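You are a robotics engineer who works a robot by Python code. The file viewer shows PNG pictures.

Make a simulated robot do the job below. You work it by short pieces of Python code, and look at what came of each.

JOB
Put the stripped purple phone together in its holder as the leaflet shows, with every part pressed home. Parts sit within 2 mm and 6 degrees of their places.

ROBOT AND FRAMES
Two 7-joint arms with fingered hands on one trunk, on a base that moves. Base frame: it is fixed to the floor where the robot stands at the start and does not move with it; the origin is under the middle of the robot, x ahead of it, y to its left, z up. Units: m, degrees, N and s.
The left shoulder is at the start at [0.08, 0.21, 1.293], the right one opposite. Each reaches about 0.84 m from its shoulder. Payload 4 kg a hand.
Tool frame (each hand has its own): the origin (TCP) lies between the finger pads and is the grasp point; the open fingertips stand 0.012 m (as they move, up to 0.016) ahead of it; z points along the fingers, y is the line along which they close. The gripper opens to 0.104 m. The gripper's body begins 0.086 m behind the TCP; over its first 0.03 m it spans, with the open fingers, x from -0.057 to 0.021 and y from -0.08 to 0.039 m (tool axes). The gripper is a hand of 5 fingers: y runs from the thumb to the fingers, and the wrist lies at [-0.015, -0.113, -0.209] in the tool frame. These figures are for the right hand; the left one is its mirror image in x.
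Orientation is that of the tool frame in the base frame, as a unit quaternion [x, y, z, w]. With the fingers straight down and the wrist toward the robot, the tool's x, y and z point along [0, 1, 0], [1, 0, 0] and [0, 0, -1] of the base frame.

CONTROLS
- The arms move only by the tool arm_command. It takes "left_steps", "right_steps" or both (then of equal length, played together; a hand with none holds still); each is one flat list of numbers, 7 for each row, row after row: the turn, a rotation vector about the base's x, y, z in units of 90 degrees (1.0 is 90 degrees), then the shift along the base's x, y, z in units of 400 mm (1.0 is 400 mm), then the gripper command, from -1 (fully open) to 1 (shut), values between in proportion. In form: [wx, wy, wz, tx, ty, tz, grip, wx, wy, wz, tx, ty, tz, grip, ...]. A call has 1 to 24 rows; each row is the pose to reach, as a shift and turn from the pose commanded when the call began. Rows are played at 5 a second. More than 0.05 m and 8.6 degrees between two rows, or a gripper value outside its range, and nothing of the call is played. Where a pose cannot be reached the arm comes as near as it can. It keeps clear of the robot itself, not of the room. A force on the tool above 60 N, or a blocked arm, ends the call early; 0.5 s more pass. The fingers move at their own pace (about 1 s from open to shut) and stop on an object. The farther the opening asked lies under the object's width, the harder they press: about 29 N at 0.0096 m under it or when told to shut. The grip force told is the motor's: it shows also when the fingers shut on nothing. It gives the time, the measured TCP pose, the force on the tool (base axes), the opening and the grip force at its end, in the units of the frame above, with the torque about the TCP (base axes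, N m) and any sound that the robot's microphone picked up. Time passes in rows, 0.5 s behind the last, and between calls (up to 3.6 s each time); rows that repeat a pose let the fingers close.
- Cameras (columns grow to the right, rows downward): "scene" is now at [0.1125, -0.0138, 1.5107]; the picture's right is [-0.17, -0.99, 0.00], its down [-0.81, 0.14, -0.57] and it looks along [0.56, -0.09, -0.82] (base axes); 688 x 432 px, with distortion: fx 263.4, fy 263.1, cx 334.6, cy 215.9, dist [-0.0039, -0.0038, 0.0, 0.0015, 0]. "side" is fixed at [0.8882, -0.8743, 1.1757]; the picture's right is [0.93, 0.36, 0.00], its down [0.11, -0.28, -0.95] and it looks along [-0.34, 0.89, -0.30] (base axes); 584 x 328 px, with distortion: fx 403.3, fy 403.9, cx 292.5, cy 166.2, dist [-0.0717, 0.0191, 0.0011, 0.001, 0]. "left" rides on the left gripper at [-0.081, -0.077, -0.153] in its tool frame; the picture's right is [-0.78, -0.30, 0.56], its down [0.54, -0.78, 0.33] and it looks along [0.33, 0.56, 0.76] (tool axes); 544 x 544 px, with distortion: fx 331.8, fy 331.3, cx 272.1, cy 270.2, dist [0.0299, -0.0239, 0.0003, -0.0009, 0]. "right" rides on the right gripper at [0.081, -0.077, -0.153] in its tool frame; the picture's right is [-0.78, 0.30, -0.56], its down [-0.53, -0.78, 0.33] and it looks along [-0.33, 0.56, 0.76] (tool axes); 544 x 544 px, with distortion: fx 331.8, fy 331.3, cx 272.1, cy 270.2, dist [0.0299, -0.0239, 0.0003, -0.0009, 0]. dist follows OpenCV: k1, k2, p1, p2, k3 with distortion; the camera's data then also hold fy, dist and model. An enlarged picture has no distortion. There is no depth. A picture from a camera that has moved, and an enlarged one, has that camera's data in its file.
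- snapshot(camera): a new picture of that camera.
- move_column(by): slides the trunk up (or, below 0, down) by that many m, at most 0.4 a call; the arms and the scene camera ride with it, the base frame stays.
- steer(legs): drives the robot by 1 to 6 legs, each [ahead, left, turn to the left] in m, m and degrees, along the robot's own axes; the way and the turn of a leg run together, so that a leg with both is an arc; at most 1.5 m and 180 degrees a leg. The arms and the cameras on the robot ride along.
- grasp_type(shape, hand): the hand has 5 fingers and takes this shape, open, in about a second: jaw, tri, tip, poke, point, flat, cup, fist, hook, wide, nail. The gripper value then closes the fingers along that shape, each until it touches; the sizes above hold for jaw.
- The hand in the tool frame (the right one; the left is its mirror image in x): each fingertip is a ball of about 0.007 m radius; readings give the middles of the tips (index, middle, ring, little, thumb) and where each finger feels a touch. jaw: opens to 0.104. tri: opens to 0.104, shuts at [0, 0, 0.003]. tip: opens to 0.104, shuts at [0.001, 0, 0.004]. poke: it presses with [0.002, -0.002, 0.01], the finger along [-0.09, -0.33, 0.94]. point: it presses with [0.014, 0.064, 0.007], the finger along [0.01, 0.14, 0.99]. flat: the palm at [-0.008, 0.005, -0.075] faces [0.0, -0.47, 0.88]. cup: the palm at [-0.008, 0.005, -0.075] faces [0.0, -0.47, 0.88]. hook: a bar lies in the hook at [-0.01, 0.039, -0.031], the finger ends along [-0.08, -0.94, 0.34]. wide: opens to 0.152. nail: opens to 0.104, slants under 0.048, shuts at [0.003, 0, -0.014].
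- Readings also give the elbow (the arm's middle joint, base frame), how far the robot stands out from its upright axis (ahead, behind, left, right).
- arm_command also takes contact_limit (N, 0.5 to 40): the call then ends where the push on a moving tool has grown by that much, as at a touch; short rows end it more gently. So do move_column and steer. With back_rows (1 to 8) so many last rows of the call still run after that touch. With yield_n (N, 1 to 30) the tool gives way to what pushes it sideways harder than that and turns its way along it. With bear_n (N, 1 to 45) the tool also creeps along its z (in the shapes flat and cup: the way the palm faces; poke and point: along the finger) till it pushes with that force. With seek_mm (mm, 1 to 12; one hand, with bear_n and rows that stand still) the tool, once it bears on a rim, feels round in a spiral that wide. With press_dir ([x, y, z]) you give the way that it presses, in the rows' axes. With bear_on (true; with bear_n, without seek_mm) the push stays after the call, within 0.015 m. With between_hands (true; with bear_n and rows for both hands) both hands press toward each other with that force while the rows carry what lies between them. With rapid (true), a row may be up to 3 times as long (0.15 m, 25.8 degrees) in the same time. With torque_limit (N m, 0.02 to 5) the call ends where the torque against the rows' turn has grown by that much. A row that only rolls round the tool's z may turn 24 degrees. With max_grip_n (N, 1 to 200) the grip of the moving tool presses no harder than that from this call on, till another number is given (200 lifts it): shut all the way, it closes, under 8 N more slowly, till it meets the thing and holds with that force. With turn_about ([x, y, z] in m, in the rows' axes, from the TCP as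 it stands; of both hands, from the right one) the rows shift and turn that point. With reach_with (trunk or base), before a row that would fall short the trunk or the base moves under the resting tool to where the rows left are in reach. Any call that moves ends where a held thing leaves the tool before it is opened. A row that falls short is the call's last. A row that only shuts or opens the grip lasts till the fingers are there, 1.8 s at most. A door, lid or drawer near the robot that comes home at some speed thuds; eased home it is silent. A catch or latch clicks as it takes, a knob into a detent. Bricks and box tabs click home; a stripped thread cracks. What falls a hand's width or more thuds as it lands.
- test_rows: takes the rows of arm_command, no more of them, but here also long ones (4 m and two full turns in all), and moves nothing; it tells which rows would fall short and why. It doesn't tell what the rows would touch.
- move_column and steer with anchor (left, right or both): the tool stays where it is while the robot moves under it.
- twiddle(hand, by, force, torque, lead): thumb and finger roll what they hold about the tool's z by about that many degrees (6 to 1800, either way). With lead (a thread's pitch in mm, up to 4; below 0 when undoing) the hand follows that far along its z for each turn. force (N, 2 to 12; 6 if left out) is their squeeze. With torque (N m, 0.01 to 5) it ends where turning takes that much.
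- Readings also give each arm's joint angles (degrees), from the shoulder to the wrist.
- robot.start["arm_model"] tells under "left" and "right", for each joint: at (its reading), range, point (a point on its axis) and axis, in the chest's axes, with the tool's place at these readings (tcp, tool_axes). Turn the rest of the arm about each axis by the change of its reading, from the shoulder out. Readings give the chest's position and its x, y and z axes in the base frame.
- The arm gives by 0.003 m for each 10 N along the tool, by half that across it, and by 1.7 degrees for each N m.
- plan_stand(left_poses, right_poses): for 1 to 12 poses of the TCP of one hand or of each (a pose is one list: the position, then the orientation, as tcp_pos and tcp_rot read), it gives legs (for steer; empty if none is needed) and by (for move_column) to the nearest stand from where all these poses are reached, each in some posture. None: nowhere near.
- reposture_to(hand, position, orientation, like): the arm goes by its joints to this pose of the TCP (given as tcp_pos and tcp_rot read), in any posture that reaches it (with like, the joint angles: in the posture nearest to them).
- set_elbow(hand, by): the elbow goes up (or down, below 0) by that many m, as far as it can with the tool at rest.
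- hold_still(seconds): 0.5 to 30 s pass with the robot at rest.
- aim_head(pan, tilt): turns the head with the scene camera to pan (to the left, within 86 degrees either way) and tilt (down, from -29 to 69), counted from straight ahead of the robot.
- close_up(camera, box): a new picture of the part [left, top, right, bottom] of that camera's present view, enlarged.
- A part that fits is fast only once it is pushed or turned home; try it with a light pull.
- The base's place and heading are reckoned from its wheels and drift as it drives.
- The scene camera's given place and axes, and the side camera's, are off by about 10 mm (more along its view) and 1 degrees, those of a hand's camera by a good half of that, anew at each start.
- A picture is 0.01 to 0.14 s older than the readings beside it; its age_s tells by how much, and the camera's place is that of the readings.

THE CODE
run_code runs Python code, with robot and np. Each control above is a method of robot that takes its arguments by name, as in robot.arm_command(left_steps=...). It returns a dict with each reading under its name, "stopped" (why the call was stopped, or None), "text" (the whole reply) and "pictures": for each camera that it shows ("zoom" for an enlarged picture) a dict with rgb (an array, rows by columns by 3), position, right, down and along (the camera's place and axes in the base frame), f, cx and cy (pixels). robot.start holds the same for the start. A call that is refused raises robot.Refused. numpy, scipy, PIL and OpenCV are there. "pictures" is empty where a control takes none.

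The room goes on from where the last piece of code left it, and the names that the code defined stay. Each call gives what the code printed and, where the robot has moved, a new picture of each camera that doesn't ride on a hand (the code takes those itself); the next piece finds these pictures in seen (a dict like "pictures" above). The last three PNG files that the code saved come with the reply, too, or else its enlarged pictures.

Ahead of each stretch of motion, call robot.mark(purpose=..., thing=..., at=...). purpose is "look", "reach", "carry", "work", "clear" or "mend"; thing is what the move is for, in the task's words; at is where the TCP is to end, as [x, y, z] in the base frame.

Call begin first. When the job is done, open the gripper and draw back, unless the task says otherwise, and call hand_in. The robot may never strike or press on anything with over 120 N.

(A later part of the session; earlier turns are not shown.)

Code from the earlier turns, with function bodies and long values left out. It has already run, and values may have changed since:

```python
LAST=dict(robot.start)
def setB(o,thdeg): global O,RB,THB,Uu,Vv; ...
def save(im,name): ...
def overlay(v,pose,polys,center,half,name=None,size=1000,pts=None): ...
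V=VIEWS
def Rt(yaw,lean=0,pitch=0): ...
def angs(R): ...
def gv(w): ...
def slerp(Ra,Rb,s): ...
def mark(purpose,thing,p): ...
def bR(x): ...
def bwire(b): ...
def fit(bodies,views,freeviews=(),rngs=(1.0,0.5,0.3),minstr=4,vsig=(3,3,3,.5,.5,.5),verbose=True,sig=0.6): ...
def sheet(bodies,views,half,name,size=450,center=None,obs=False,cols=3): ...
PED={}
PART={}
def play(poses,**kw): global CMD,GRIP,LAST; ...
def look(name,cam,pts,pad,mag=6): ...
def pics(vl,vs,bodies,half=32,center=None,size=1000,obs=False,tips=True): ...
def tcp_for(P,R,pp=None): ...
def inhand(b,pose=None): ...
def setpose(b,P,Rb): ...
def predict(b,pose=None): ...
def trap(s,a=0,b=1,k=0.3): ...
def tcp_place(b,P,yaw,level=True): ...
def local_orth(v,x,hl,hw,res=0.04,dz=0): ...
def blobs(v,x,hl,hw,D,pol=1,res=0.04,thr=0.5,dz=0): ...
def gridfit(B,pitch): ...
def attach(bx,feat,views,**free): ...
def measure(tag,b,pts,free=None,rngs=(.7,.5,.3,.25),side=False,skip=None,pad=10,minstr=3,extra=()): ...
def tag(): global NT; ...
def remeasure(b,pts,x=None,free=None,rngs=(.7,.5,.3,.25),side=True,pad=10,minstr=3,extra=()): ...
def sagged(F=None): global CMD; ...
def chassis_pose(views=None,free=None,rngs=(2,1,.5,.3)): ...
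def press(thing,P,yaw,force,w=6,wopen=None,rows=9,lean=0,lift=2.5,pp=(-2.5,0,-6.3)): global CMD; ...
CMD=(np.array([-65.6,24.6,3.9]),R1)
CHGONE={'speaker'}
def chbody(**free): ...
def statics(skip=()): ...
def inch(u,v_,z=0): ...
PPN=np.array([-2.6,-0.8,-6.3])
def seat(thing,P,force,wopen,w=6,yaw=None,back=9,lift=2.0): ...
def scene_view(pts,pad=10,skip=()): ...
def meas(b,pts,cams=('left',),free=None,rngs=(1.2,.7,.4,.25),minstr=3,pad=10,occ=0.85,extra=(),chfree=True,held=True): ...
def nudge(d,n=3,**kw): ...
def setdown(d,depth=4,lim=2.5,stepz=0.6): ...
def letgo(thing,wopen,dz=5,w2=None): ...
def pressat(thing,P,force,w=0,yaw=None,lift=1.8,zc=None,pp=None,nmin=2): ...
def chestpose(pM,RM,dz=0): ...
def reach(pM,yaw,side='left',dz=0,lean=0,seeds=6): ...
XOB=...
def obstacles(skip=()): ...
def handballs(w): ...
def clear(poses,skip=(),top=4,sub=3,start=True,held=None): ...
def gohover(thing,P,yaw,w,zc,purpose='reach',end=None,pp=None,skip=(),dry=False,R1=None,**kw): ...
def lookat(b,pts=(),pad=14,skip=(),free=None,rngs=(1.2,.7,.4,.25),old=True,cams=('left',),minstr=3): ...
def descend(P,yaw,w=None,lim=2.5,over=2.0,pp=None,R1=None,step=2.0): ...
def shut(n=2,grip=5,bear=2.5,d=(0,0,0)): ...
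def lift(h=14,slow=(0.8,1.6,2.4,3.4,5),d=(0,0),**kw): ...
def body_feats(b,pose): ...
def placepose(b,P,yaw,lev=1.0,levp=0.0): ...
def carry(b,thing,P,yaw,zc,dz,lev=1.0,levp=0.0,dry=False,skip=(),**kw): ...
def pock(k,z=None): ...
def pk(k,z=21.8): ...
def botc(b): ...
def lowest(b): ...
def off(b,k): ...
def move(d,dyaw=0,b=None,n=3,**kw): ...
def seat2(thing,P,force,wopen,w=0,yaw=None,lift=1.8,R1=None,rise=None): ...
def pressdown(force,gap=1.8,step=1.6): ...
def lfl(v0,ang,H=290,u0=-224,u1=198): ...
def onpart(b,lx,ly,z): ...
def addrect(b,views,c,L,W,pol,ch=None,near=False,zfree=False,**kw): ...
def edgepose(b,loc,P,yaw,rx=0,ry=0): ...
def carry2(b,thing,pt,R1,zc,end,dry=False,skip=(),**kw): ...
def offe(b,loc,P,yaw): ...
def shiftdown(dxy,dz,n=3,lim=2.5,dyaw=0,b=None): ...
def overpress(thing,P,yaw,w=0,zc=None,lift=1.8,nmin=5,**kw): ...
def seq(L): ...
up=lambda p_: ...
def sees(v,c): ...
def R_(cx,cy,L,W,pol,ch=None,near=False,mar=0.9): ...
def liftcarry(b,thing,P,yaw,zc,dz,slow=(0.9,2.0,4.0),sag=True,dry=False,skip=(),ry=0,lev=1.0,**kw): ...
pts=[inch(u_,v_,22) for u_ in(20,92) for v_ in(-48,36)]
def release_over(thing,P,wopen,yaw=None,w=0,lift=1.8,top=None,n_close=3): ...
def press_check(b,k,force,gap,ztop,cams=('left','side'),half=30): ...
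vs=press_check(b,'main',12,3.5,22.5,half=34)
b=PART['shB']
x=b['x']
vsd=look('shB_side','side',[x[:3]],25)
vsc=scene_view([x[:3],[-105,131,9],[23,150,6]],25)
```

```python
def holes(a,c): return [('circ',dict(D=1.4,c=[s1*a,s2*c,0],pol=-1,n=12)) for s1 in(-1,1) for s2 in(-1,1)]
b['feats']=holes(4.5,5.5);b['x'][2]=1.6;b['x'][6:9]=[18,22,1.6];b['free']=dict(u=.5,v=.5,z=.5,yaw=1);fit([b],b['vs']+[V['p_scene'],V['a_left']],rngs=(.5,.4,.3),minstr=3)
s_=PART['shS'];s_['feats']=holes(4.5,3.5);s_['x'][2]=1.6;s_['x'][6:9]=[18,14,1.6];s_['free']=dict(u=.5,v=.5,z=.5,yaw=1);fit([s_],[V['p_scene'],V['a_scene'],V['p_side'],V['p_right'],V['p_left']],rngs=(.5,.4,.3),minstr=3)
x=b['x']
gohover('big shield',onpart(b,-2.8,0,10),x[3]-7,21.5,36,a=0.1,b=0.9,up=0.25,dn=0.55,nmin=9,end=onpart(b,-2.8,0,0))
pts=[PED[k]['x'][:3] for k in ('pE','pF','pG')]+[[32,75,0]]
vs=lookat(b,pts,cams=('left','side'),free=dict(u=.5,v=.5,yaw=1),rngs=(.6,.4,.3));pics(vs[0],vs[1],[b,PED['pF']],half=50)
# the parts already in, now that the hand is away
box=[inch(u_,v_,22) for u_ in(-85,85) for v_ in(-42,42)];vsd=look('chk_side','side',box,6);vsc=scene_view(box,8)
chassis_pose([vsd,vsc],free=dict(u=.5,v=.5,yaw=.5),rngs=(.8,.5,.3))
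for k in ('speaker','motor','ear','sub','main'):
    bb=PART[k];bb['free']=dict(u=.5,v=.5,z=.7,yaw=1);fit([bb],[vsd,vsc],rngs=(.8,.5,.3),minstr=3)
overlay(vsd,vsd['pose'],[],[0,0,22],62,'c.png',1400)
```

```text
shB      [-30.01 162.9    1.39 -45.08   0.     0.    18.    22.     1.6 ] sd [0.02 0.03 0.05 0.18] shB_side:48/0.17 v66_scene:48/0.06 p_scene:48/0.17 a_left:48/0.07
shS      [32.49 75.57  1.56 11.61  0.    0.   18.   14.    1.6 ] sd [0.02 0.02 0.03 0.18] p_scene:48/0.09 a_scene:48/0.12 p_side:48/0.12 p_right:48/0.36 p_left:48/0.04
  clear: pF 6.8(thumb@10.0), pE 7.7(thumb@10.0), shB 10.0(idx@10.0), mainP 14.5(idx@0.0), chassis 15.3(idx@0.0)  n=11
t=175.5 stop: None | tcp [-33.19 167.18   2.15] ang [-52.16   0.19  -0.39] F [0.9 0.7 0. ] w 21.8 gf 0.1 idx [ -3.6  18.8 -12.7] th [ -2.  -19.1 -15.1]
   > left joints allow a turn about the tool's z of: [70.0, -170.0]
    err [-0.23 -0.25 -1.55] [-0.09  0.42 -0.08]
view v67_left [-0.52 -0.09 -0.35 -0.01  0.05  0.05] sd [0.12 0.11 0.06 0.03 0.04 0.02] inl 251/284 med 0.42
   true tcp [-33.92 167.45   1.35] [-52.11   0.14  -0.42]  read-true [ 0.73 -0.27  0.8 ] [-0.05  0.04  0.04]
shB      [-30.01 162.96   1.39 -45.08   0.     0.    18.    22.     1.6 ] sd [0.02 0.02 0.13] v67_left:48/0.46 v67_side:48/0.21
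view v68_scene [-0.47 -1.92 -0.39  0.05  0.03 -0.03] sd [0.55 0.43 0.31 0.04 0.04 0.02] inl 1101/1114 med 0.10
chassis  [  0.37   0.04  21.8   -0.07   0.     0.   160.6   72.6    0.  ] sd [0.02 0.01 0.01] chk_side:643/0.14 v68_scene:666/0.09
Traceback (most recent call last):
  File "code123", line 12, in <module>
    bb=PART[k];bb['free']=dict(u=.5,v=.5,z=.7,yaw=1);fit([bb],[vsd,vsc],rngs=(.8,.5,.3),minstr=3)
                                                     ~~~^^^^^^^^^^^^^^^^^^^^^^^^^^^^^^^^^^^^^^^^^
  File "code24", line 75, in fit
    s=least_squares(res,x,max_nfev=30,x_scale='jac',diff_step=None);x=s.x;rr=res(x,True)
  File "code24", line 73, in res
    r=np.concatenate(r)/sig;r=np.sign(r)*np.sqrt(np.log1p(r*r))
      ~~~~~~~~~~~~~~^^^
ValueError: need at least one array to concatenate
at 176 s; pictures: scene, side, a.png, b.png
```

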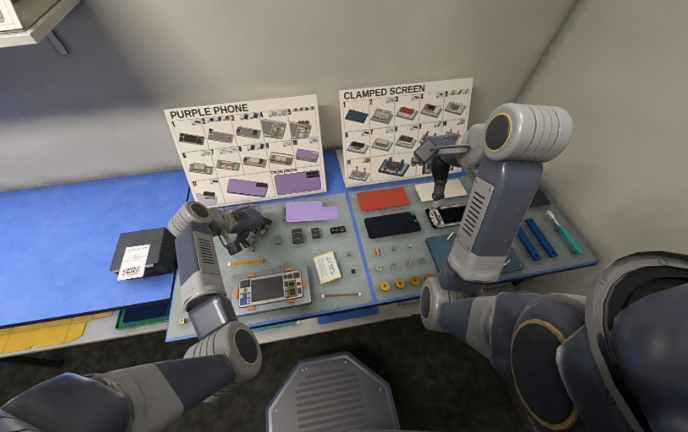

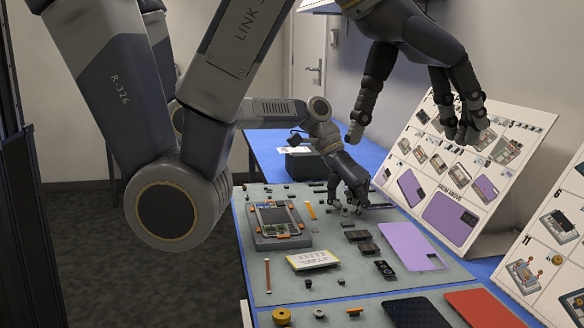

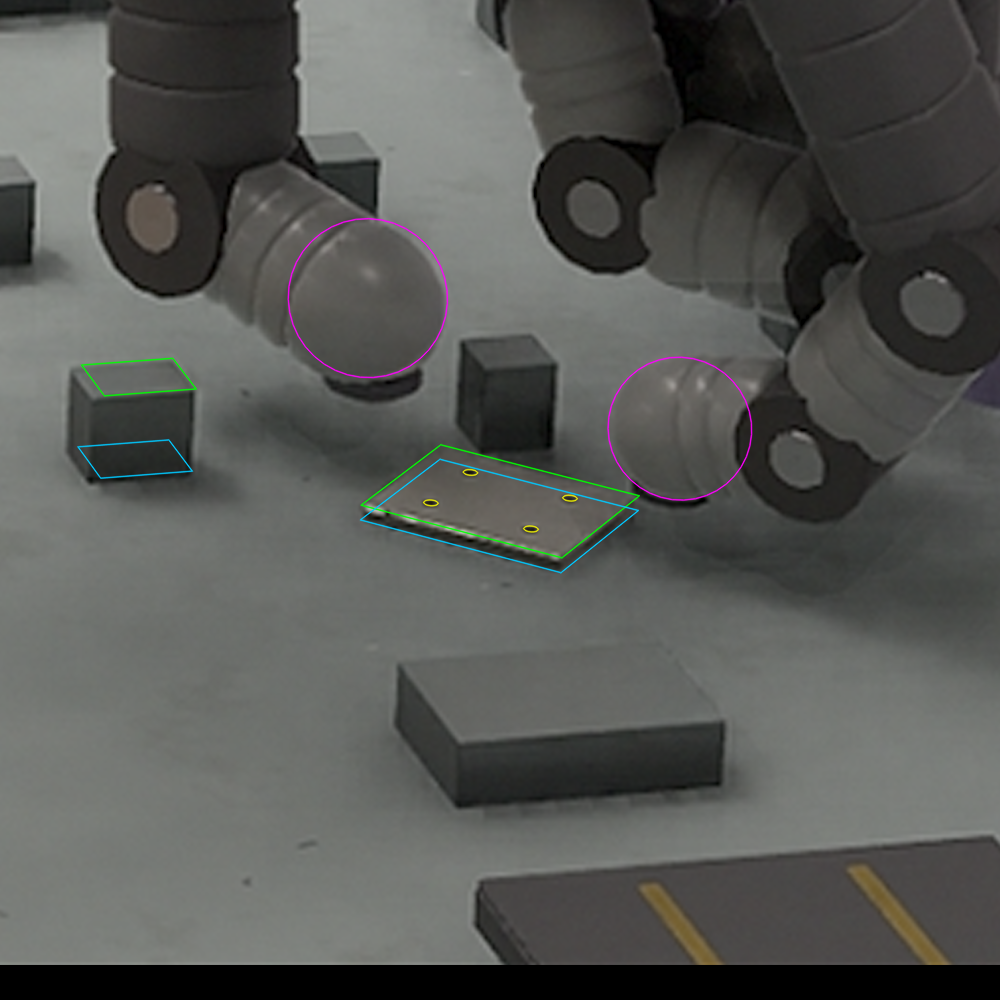

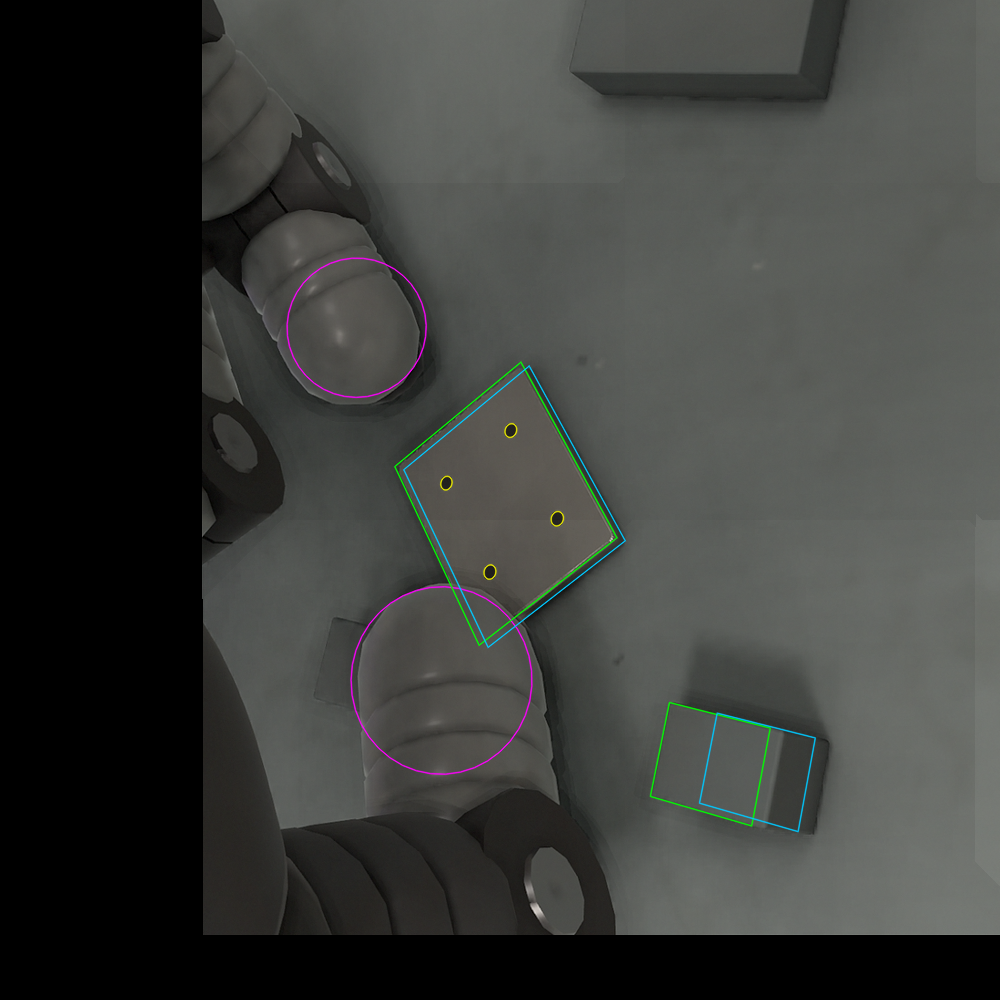

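```python
PED['pF']['x'][1]=130.0;PED['pF']['x'][7]=11
for k in ('speaker','motor','ear','sub','main'): print(k,np.round(PART[k]['x'],2),[(f[0],{kk:vv for kk,vv in f[1].items() if kk!='c'}) for f in PART[k]['feats']][:4])
for k in ('motor','sub','main'):
    bb=PART[k];bb['free']=dict(u=.5,v=.5,z=.7,yaw=1);fit([bb],[vsd,vsc],rngs=(.8,.5,.3),minstr=3)
ims=[overlay(vsd,vsd['pose'],sum([bwire(PART[k]) for k in ks_],[]),c_,h_,None,780) for ks_,c_,h_ in ((['speaker','motor'],[-65,14,23],24),(['ear'],[68,-15,23],24))]
save(np.hstack(ims),'a.png');overlay(vsd,vsd['pose'],[],[0,0,22],62,'c.png',1300)
```

```text
speaker [-64.69  22.19  24.88   0.52   1.46   0.05  23.65  18.62   4.11] [('dots', {'D': 0.95})]
motor [-65.84   6.1   23.95   0.08   1.83  -0.94   9.6    9.6    3.8 ] [('circ', {'D': 5.8, 'pol': -1, 'n': 48}), ('cyl', {'D': 10, 'z0': -3.6, 'z1': -0.9, 'pol': 1, 'ch': [1, 0, -1]})]
ear [ 73.31 -19.55  23.67  -0.07   3.39   0.68   8.77  15.82   3.26] [('sil', {'pol': -1}), ('dots', {'D': 0.9, 'pol': 1})]
sub [-64.56 -16.26  22.34  -0.52  -0.23   1.46  23.91  30.76   1.38] [('sil', {'pol': 1, 'ch': [-0.7, -0.7, 1]}), ('rect', {'L': 5.020598510866056, 'W': 8.05225706735714, 'pol': 1, 'ch': None, 'near': False}), ('rect', {'L': 5.008233040142127, 'W': 11.008021959231572, 'pol': 1, 'ch': None, 'near': False}), ('rect', {'L': 2.5388502364557253, 'W': 5.938170266667693, 'pol': -1, 'ch': None, 'near': True})]
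main [ 51.37 -10.98  22.73  -0.02  -0.04   0.99  30.    44.     1.8 ] [('rect', {'L': 5, 'W': 8, 'pol': 1, 'ch': None, 'near': False, 'mar': 0.9, 'step': 0.8}), ('rect', {'L': 5, 'W': 11, 'pol': 1, 'ch': None, 'near': False, 'mar': 0.9, 'step': 0.8}), ('rect', {'L': 2.54, 'W': 5.94, 'pol': -1, 'ch': None, 'near': True, 'mar': 0.9, 'step': 0.8}), ('rect', {'L': 2.54, 'W': 8.94, 'pol': -1, 'ch': None, 'near': True, 'mar': 0.9, 'step': 0.8})]
motor    [-64.62   6.46  23.82   0.16   1.83  -0.94   9.6    9.6    3.8 ] sd [0.13 0.05 0.08 1.  ] chk_side:53/0.37 v68_scene:38/0.49
sub      [-64.59 -16.47  22.44  -0.38  -0.23   1.46  23.91  30.76   1.38] sd [0.03 0.03 0.04 0.13] chk_side:152/0.32 v68_scene:203/0.16
main     [ 51.42 -11.07  22.84   0.24  -0.04   0.99  30.    44.     1.8 ] sd [0.03 0.02 0.03 0.09] chk_side:223/0.17 v68_scene:227/0.15
at 176 s; pictures: a.png, c.png
```

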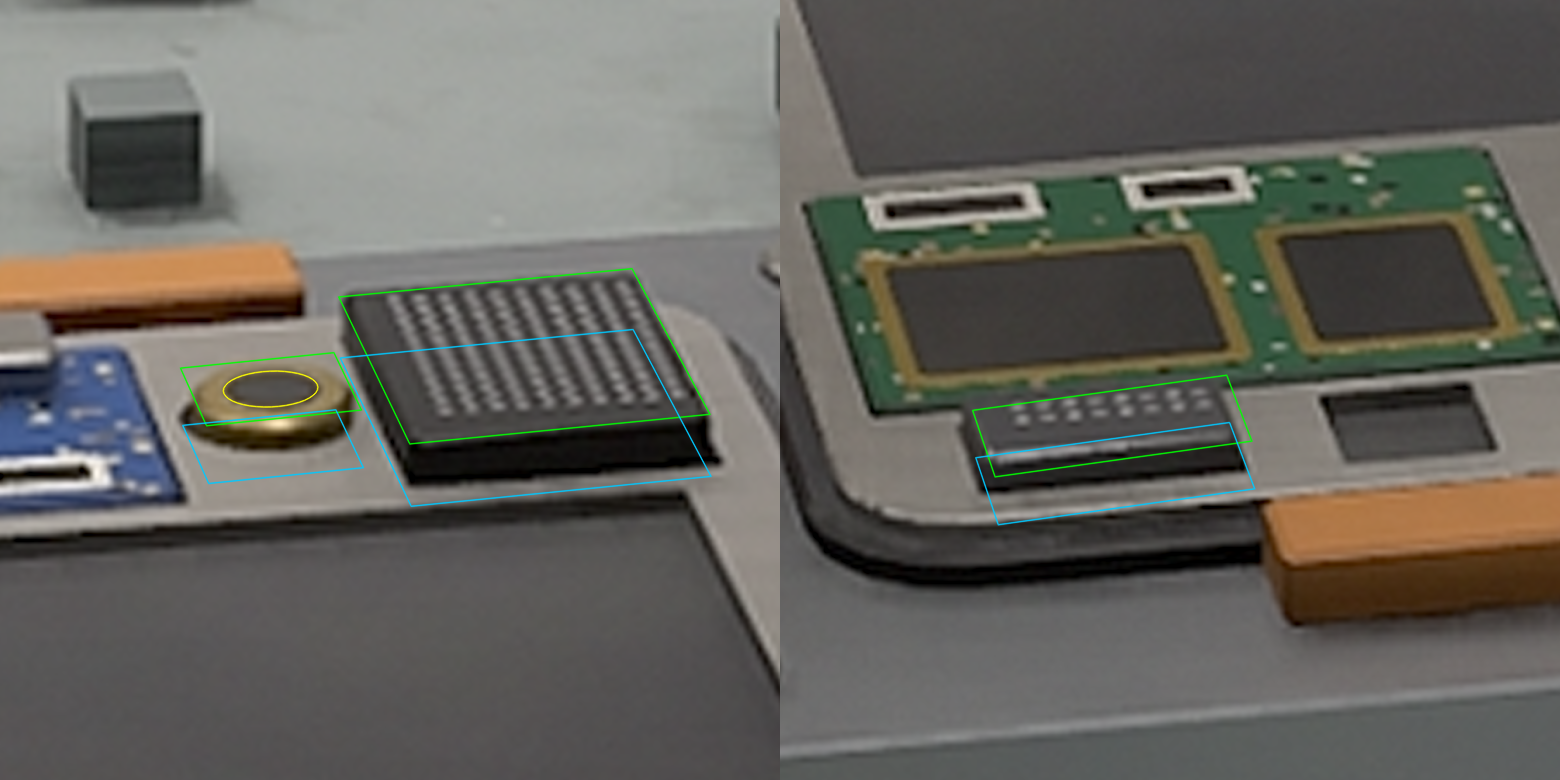

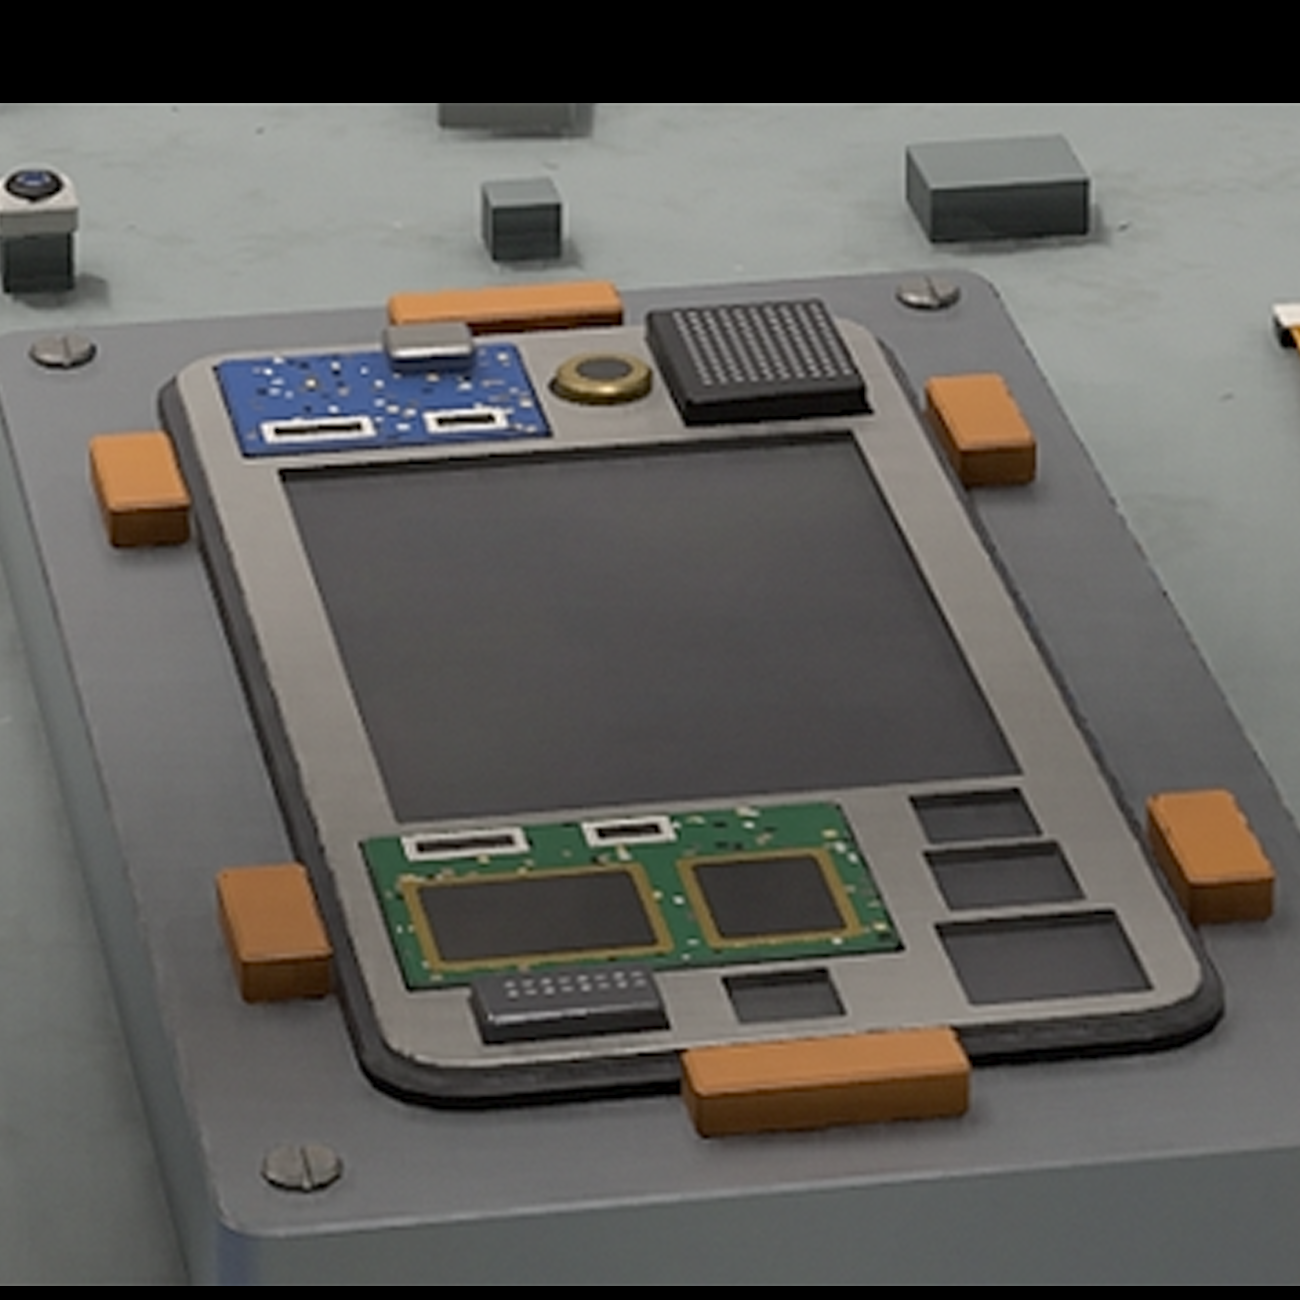

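```python
def grab(b,P,yaw,gain=0.65,over=1.8,cams=('left','side'),half=26,pp=None,rngs=(2,1.2,.7,.4,.25)):
    d0=tcp_for(P,Rt(yaw),PPN if pp is None else pp)-CMD[0]
    descend(np.array(P)-np.r_[d0[:2]*(1-gain),0],yaw,over=over,pp=pp)
    shut()
    vs=lookat(b,pts,cams=cams,free=dict(u=2,v=2,yaw=6,z=.3,rx=1,ry=1),rngs=rngs,skip=[b['name']]);inhand(b);pics(vs[0],vs[1] if len(vs)>1 else None,[b],half=half);return vs
x=b['x'];vs=grab(b,onpart(b,-2.8,0,-0.2),x[3]-7)
```

```text
cmd [ 0.62  0.03 -7.85]
t=177.3 stop: stopped in row 5 (left hand): the force on the tool changed by as much as was asked; the commanded pose now lies on the row's line, as far along as the tool got | tcp [-32.4  167.63  -5.35] ang [-52.07   0.2    0.19] F [0.7 0.4 2.5] w 21.4 gf 0.1 idx [ -3.8  18.2 -14.3] th [ -2.  -17.9 -15.3]
   > left_touch: [-, -, -, -, [0.0011, -0.0131, -0.0082]]
   > left joints allow a turn about the tool's z of: [70.0, -170.0]
   > stopped in row 5 (left hand): the force on the tool changed by as much as was asked; the commanded pose now lies on the row's line, as far along as the tool got
    err [0.89 0.15 2.95] [ 0.27 -0.03  0.02]
t=178.5 stop: None | tcp [-32.49 166.6   -5.15] ang [-52.16   0.13   0.28] F [ 0.9 -1.1  1.3] w 14.6 gf 0.1 idx [ -2.8  14.5 -13.6] th [ -2.1 -12.1 -16.6]
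   > left_mean force: [-0.32, 0.25, 2.35]
   > left_touch: [[-0.0059, 0.0113, -0.007], -, -, -, [-0.0017, -0.0111, -0.0081]]
   > left joints allow a turn about the tool's z of: [70.0, -170.0]
    err [-0.08 -1.03  0.2 ] [ 0.   -0.11 -0.09]
view v69_left [ 0.46  0.4  -0.29  0.04  0.11  0.08] sd [0.11 0.09 0.05 0.03 0.04 0.02] inl 229/272 med 0.32
   true tcp [-32.75 167.69  -5.58] [-52.06   0.16   0.2 ]  read-true [ 0.26 -1.09  0.43] [-0.1  -0.04  0.08]
shB      [-29.63 163.62   1.49 -45.14   0.79   0.12  18.    22.     1.6 ] sd [0.02 0.04 0.17 0.05 0.28 0.34] v69_left:36/0.46 v69_side:33/0.17
   in hand [-5.1  -0.02 -7.08]
at 179 s; pictures: scene, side, a.png, b.png
```

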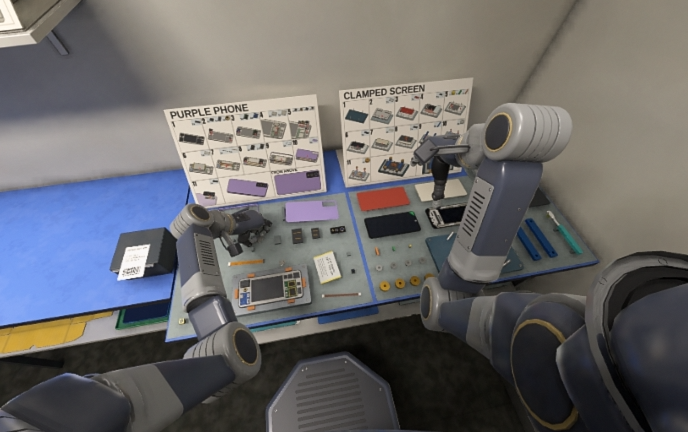

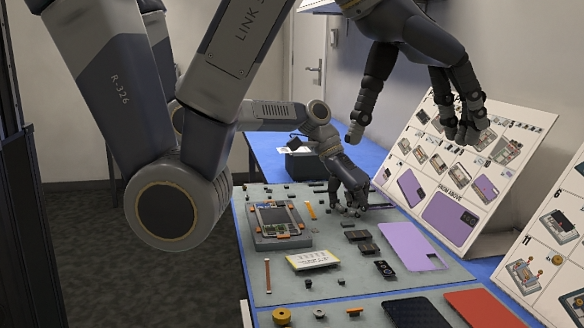

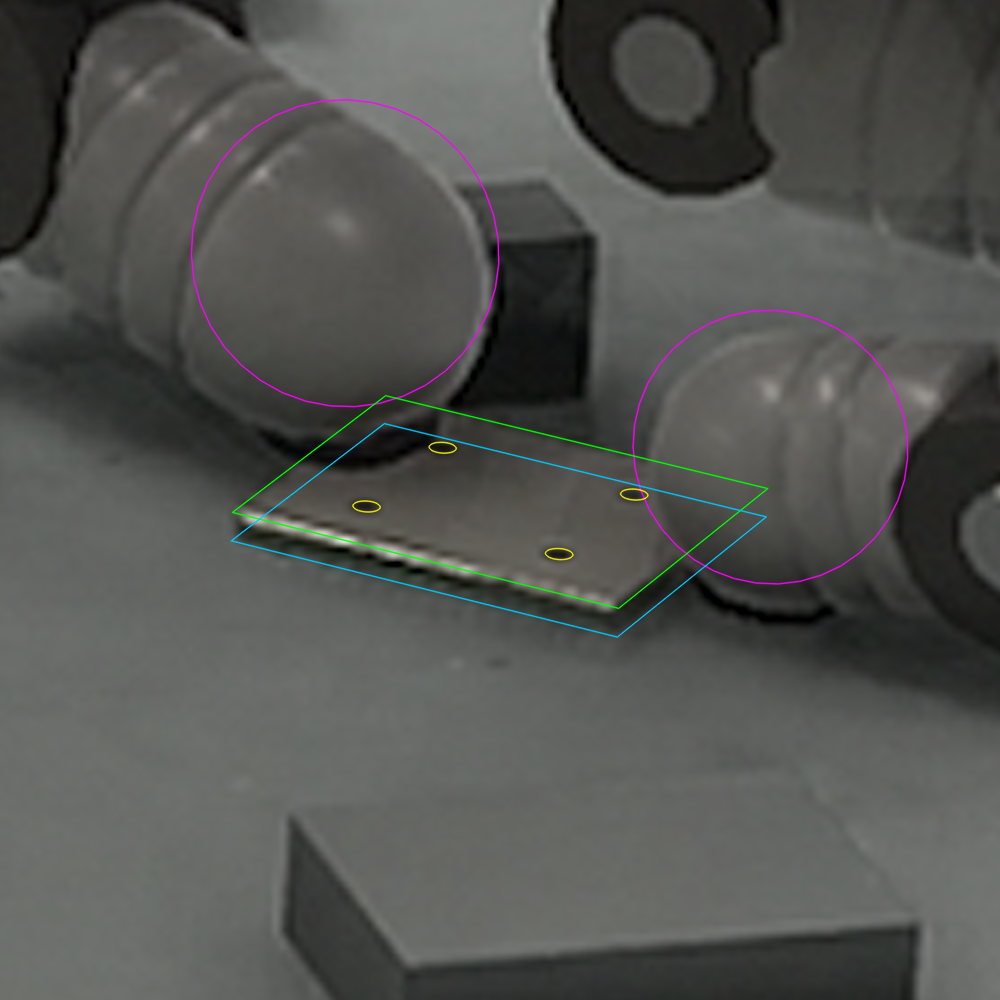

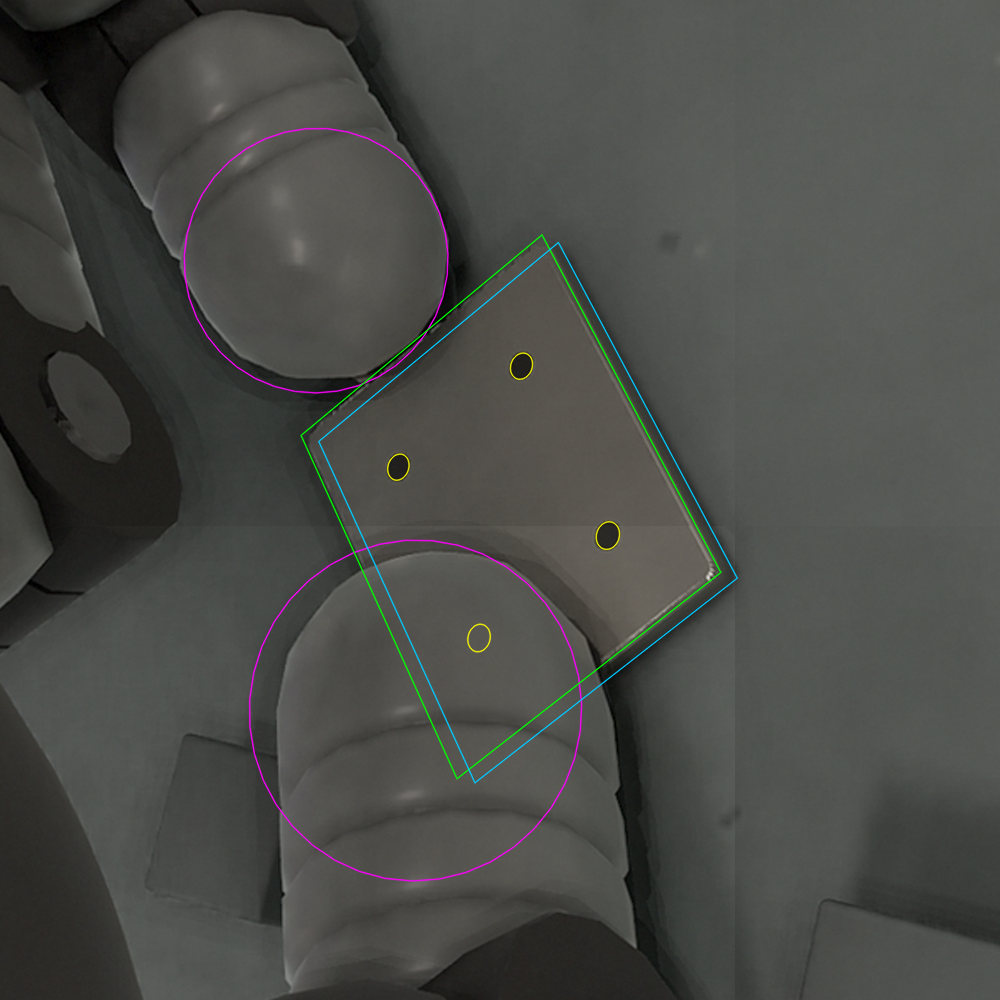

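```python
PPN=np.array([-2.6,0.0,-6.3])
sagged();p0,Ra=CMD;x=b['x'];pt=tcp_for(onpart(b,-2.8,0,0),Ra,PPN);mark('mend','big shield',pt);g1=gv(24.5)
play([(p0+[0,0,2.0],Ra,1.0),(np.r_[(p0[:2]+pt[:2])/2,p0[2]+3],Ra,g1),(np.r_[pt[:2],p0[2]+3],Ra,g1),(np.r_[pt[:2],p0[2]+2.5],Ra,g1)])
vs=lookat(b,pts,cams=('left','side'),free=dict(u=1,v=1,yaw=3),rngs=(1.5,.6,.4,.3),skip=['shB']);inhand(b);pics(vs[0],vs[1],[b],half=26)
```

```text
t=179.6 stop: None | tcp [-32.88 167.46  -2.55] ang [-52.16   0.06   0.37] F [ 0.4  0.4 -0.3] w 24.4 gf 0.1 idx [ -1.5  18.7 -13.8] th [ -1.5 -20.  -15. ]
   > left joints allow a turn about the tool's z of: [70.0, -170.0]
    err [ 0.32 -0.23  0.92] [ 0.03 -0.2  -0.1 ]
view v70_left [ 0.47  0.04 -0.49  0.06  0.13  0.08] sd [0.11 0.09 0.05 0.03 0.04 0.02] inl 237/269 med 0.39
   true tcp [-32.6  167.73  -3.54] [-52.05   0.18   0.23]  read-true [-0.27 -0.27  0.99] [-0.11 -0.12  0.14]
shB      [-29.83 163.21   1.49 -45.3    0.79   0.12  18.    22.     1.6 ] sd [0.02 0.02 0.13] v70_left:42/0.58 v70_side:48/0.23
   in hand [-5.25 -0.57 -5.05]
at 180 s; pictures: scene, side, a.png, b.png
```

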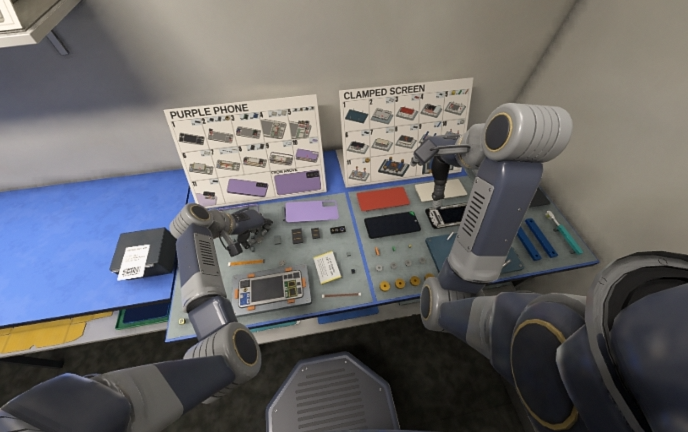

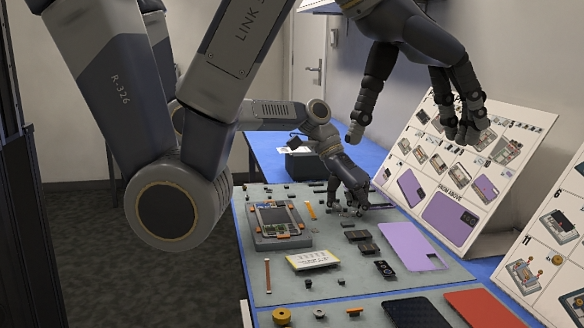

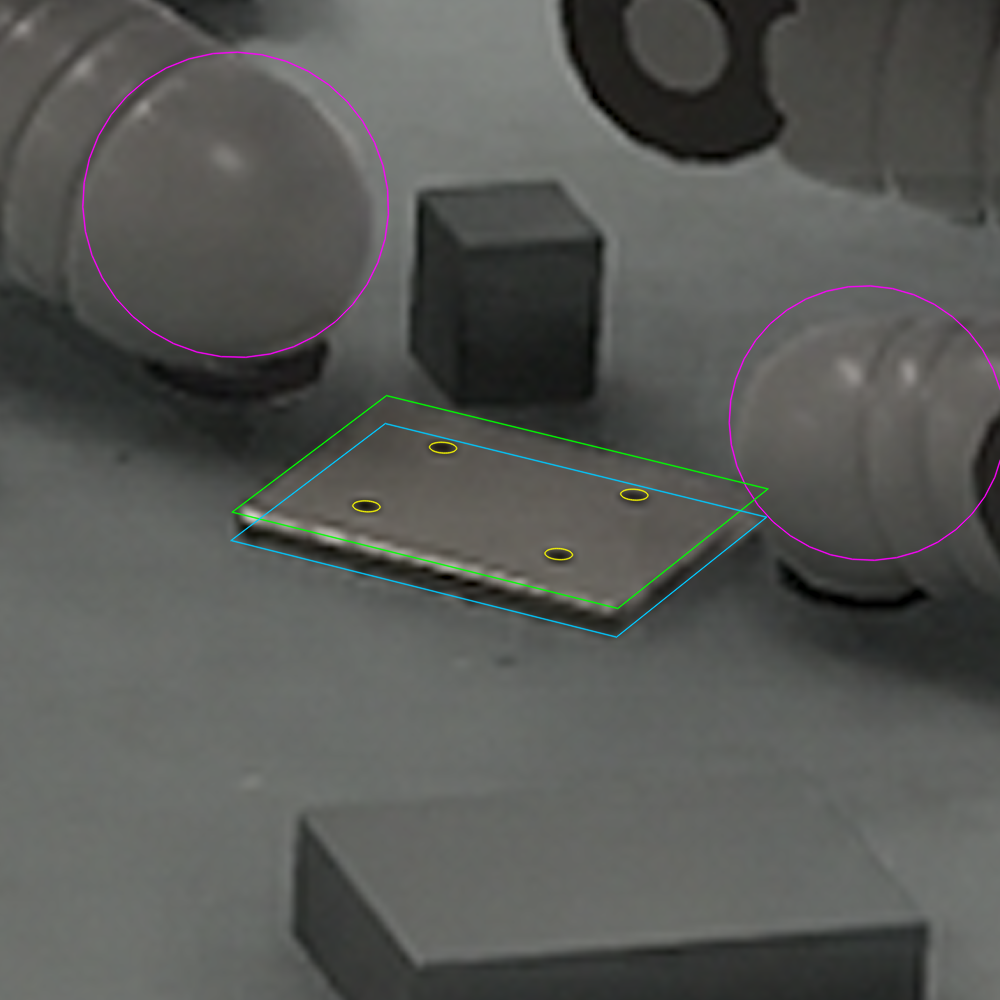

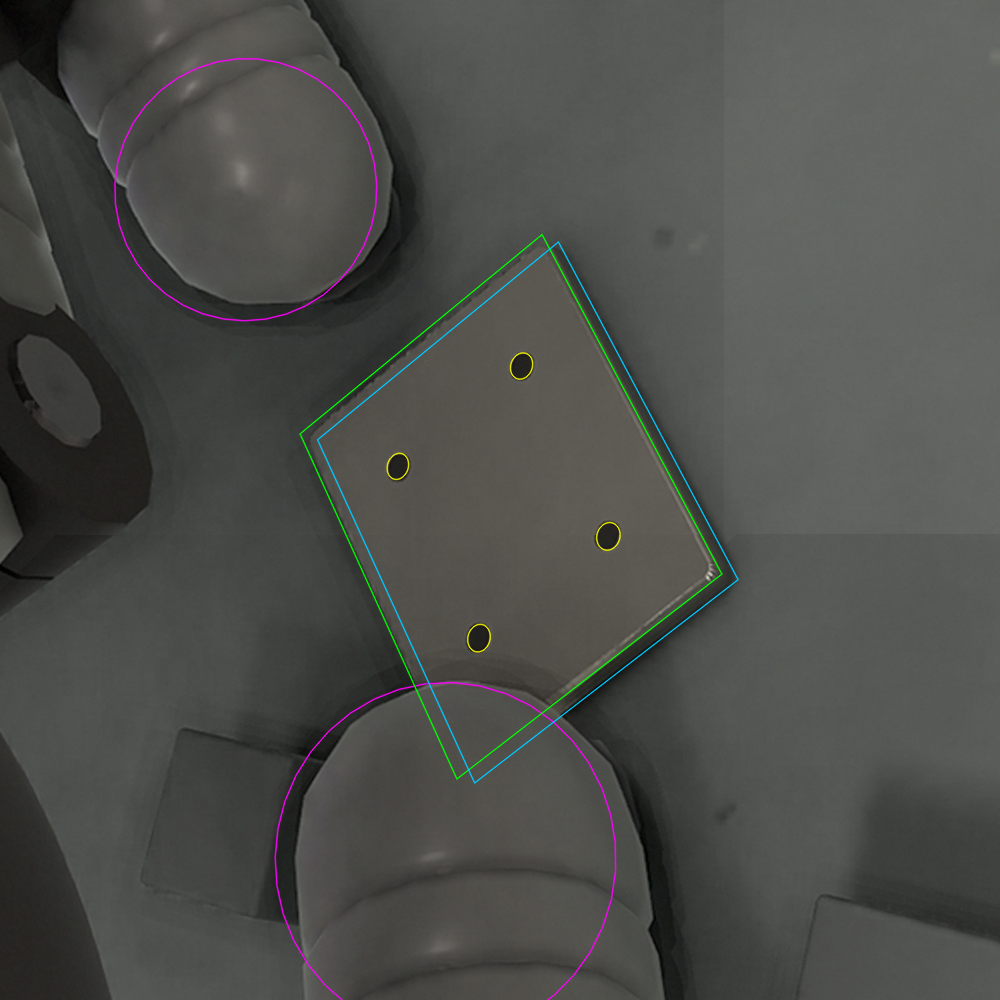

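```python
x=b['x'];descend(onpart(b,-2.8,0,-0.2),x[3]-6.8,over=1.8,step=1.4)
vs=lookat(b,pts,free=dict(u=1,v=1,yaw=3),rngs=(1.5,.6,.4,.3),skip=['shB'])
if CMD[0][2]<-5.9:
    shut()
    vs=lookat(b,pts,cams=('left','side'),free=dict(u=2,v=2,yaw=6,z=.3,rx=1,ry=1),rngs=(2,1.2,.7,.4,.25),skip=['shB']);inhand(b)
pics(vs[0],vs[1] if len(vs)>1 else None,[b],half=26)
```

```text
cmd [-0.8  -0.47 -2.96]
t=181.0 stop: stopped in row 4 (left hand): the force on the tool changed by as much as was asked; the commanded pose now lies on the row's line, as far along as the tool got | tcp [-33.76 167.57  -5.35] ang [-52.07   0.06   0.37] F [-0.5  0.9  2.1] w 24.9 gf 0.2 idx [ -2.7  19.3 -14. ] th [ -1.5 -20.  -15. ]
   > left_touch: [[-0.0058, 0.0151, -0.0073], -, -, -, -]
   > left joints allow a turn about the tool's z of: [70.0, -170.0]
   > stopped in row 4 (left hand): the force on the tool changed by as much as was asked; the commanded pose now lies on the row's line, as far along as the tool got
    err [-0.36  0.31  2.95] [ 0.28 -0.26  0.04]
view v71_left [ 0.06 -0.7   0.    0.06  0.15  0.02] sd [0.1  0.09 0.05 0.03 0.03 0.02] inl 236/278 med 0.47
   true tcp [-33.29 168.02  -6.3 ] [-52.06   0.16   0.29]  read-true [-0.48 -0.44  0.94] [-0.01 -0.1   0.09]
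shB      [-29.83 163.23   1.49 -45.28   0.79   0.12  18.    22.     1.6 ] sd [0.02 0.02 0.13] v71_left:45/0.45
t=182.3 stop: None | tcp [-33.71 167.29  -5.35] ang [-52.07   0.06   0.37] F [0.  0.  2.5] w 17.5 gf 5.6 idx [ -2.9  15.4 -14.3] th [ -2.4 -16.9 -14.9]
   > left_mean force: [0.57, -0.27, 1.75]
   > left_touch: [[-0.001, 0.0106, -0.0076], -, -, -, [0.001, -0.0106, -0.0075]]
   > left joints allow a turn about the tool's z of: [70.0, -170.0]
    err [-0.42 -0.72  0.94] [-0.03 -0.13 -0.01]
view v72_left [ 0.11 -0.75  0.02  0.07  0.17  0.03] sd [0.11 0.09 0.05 0.03 0.04 0.02] inl 241/278 med 0.40
   true tcp [-33.33 167.75  -6.3 ] [-52.03   0.17   0.25]  read-true [-0.38 -0.45  0.95] [-0.03 -0.11  0.12]
shB      [-29.06 162.87   1.47 -48.8    0.31  -0.01  18.    22.     1.6 ] sd [0.02 0.04 0.16 0.04 0.25 0.28] v72_left:41/0.39 v72_side:45/0.14
   in hand [-6.45  0.39 -7.78]
at 182 s; pictures: scene, side, a.png, b.png
```

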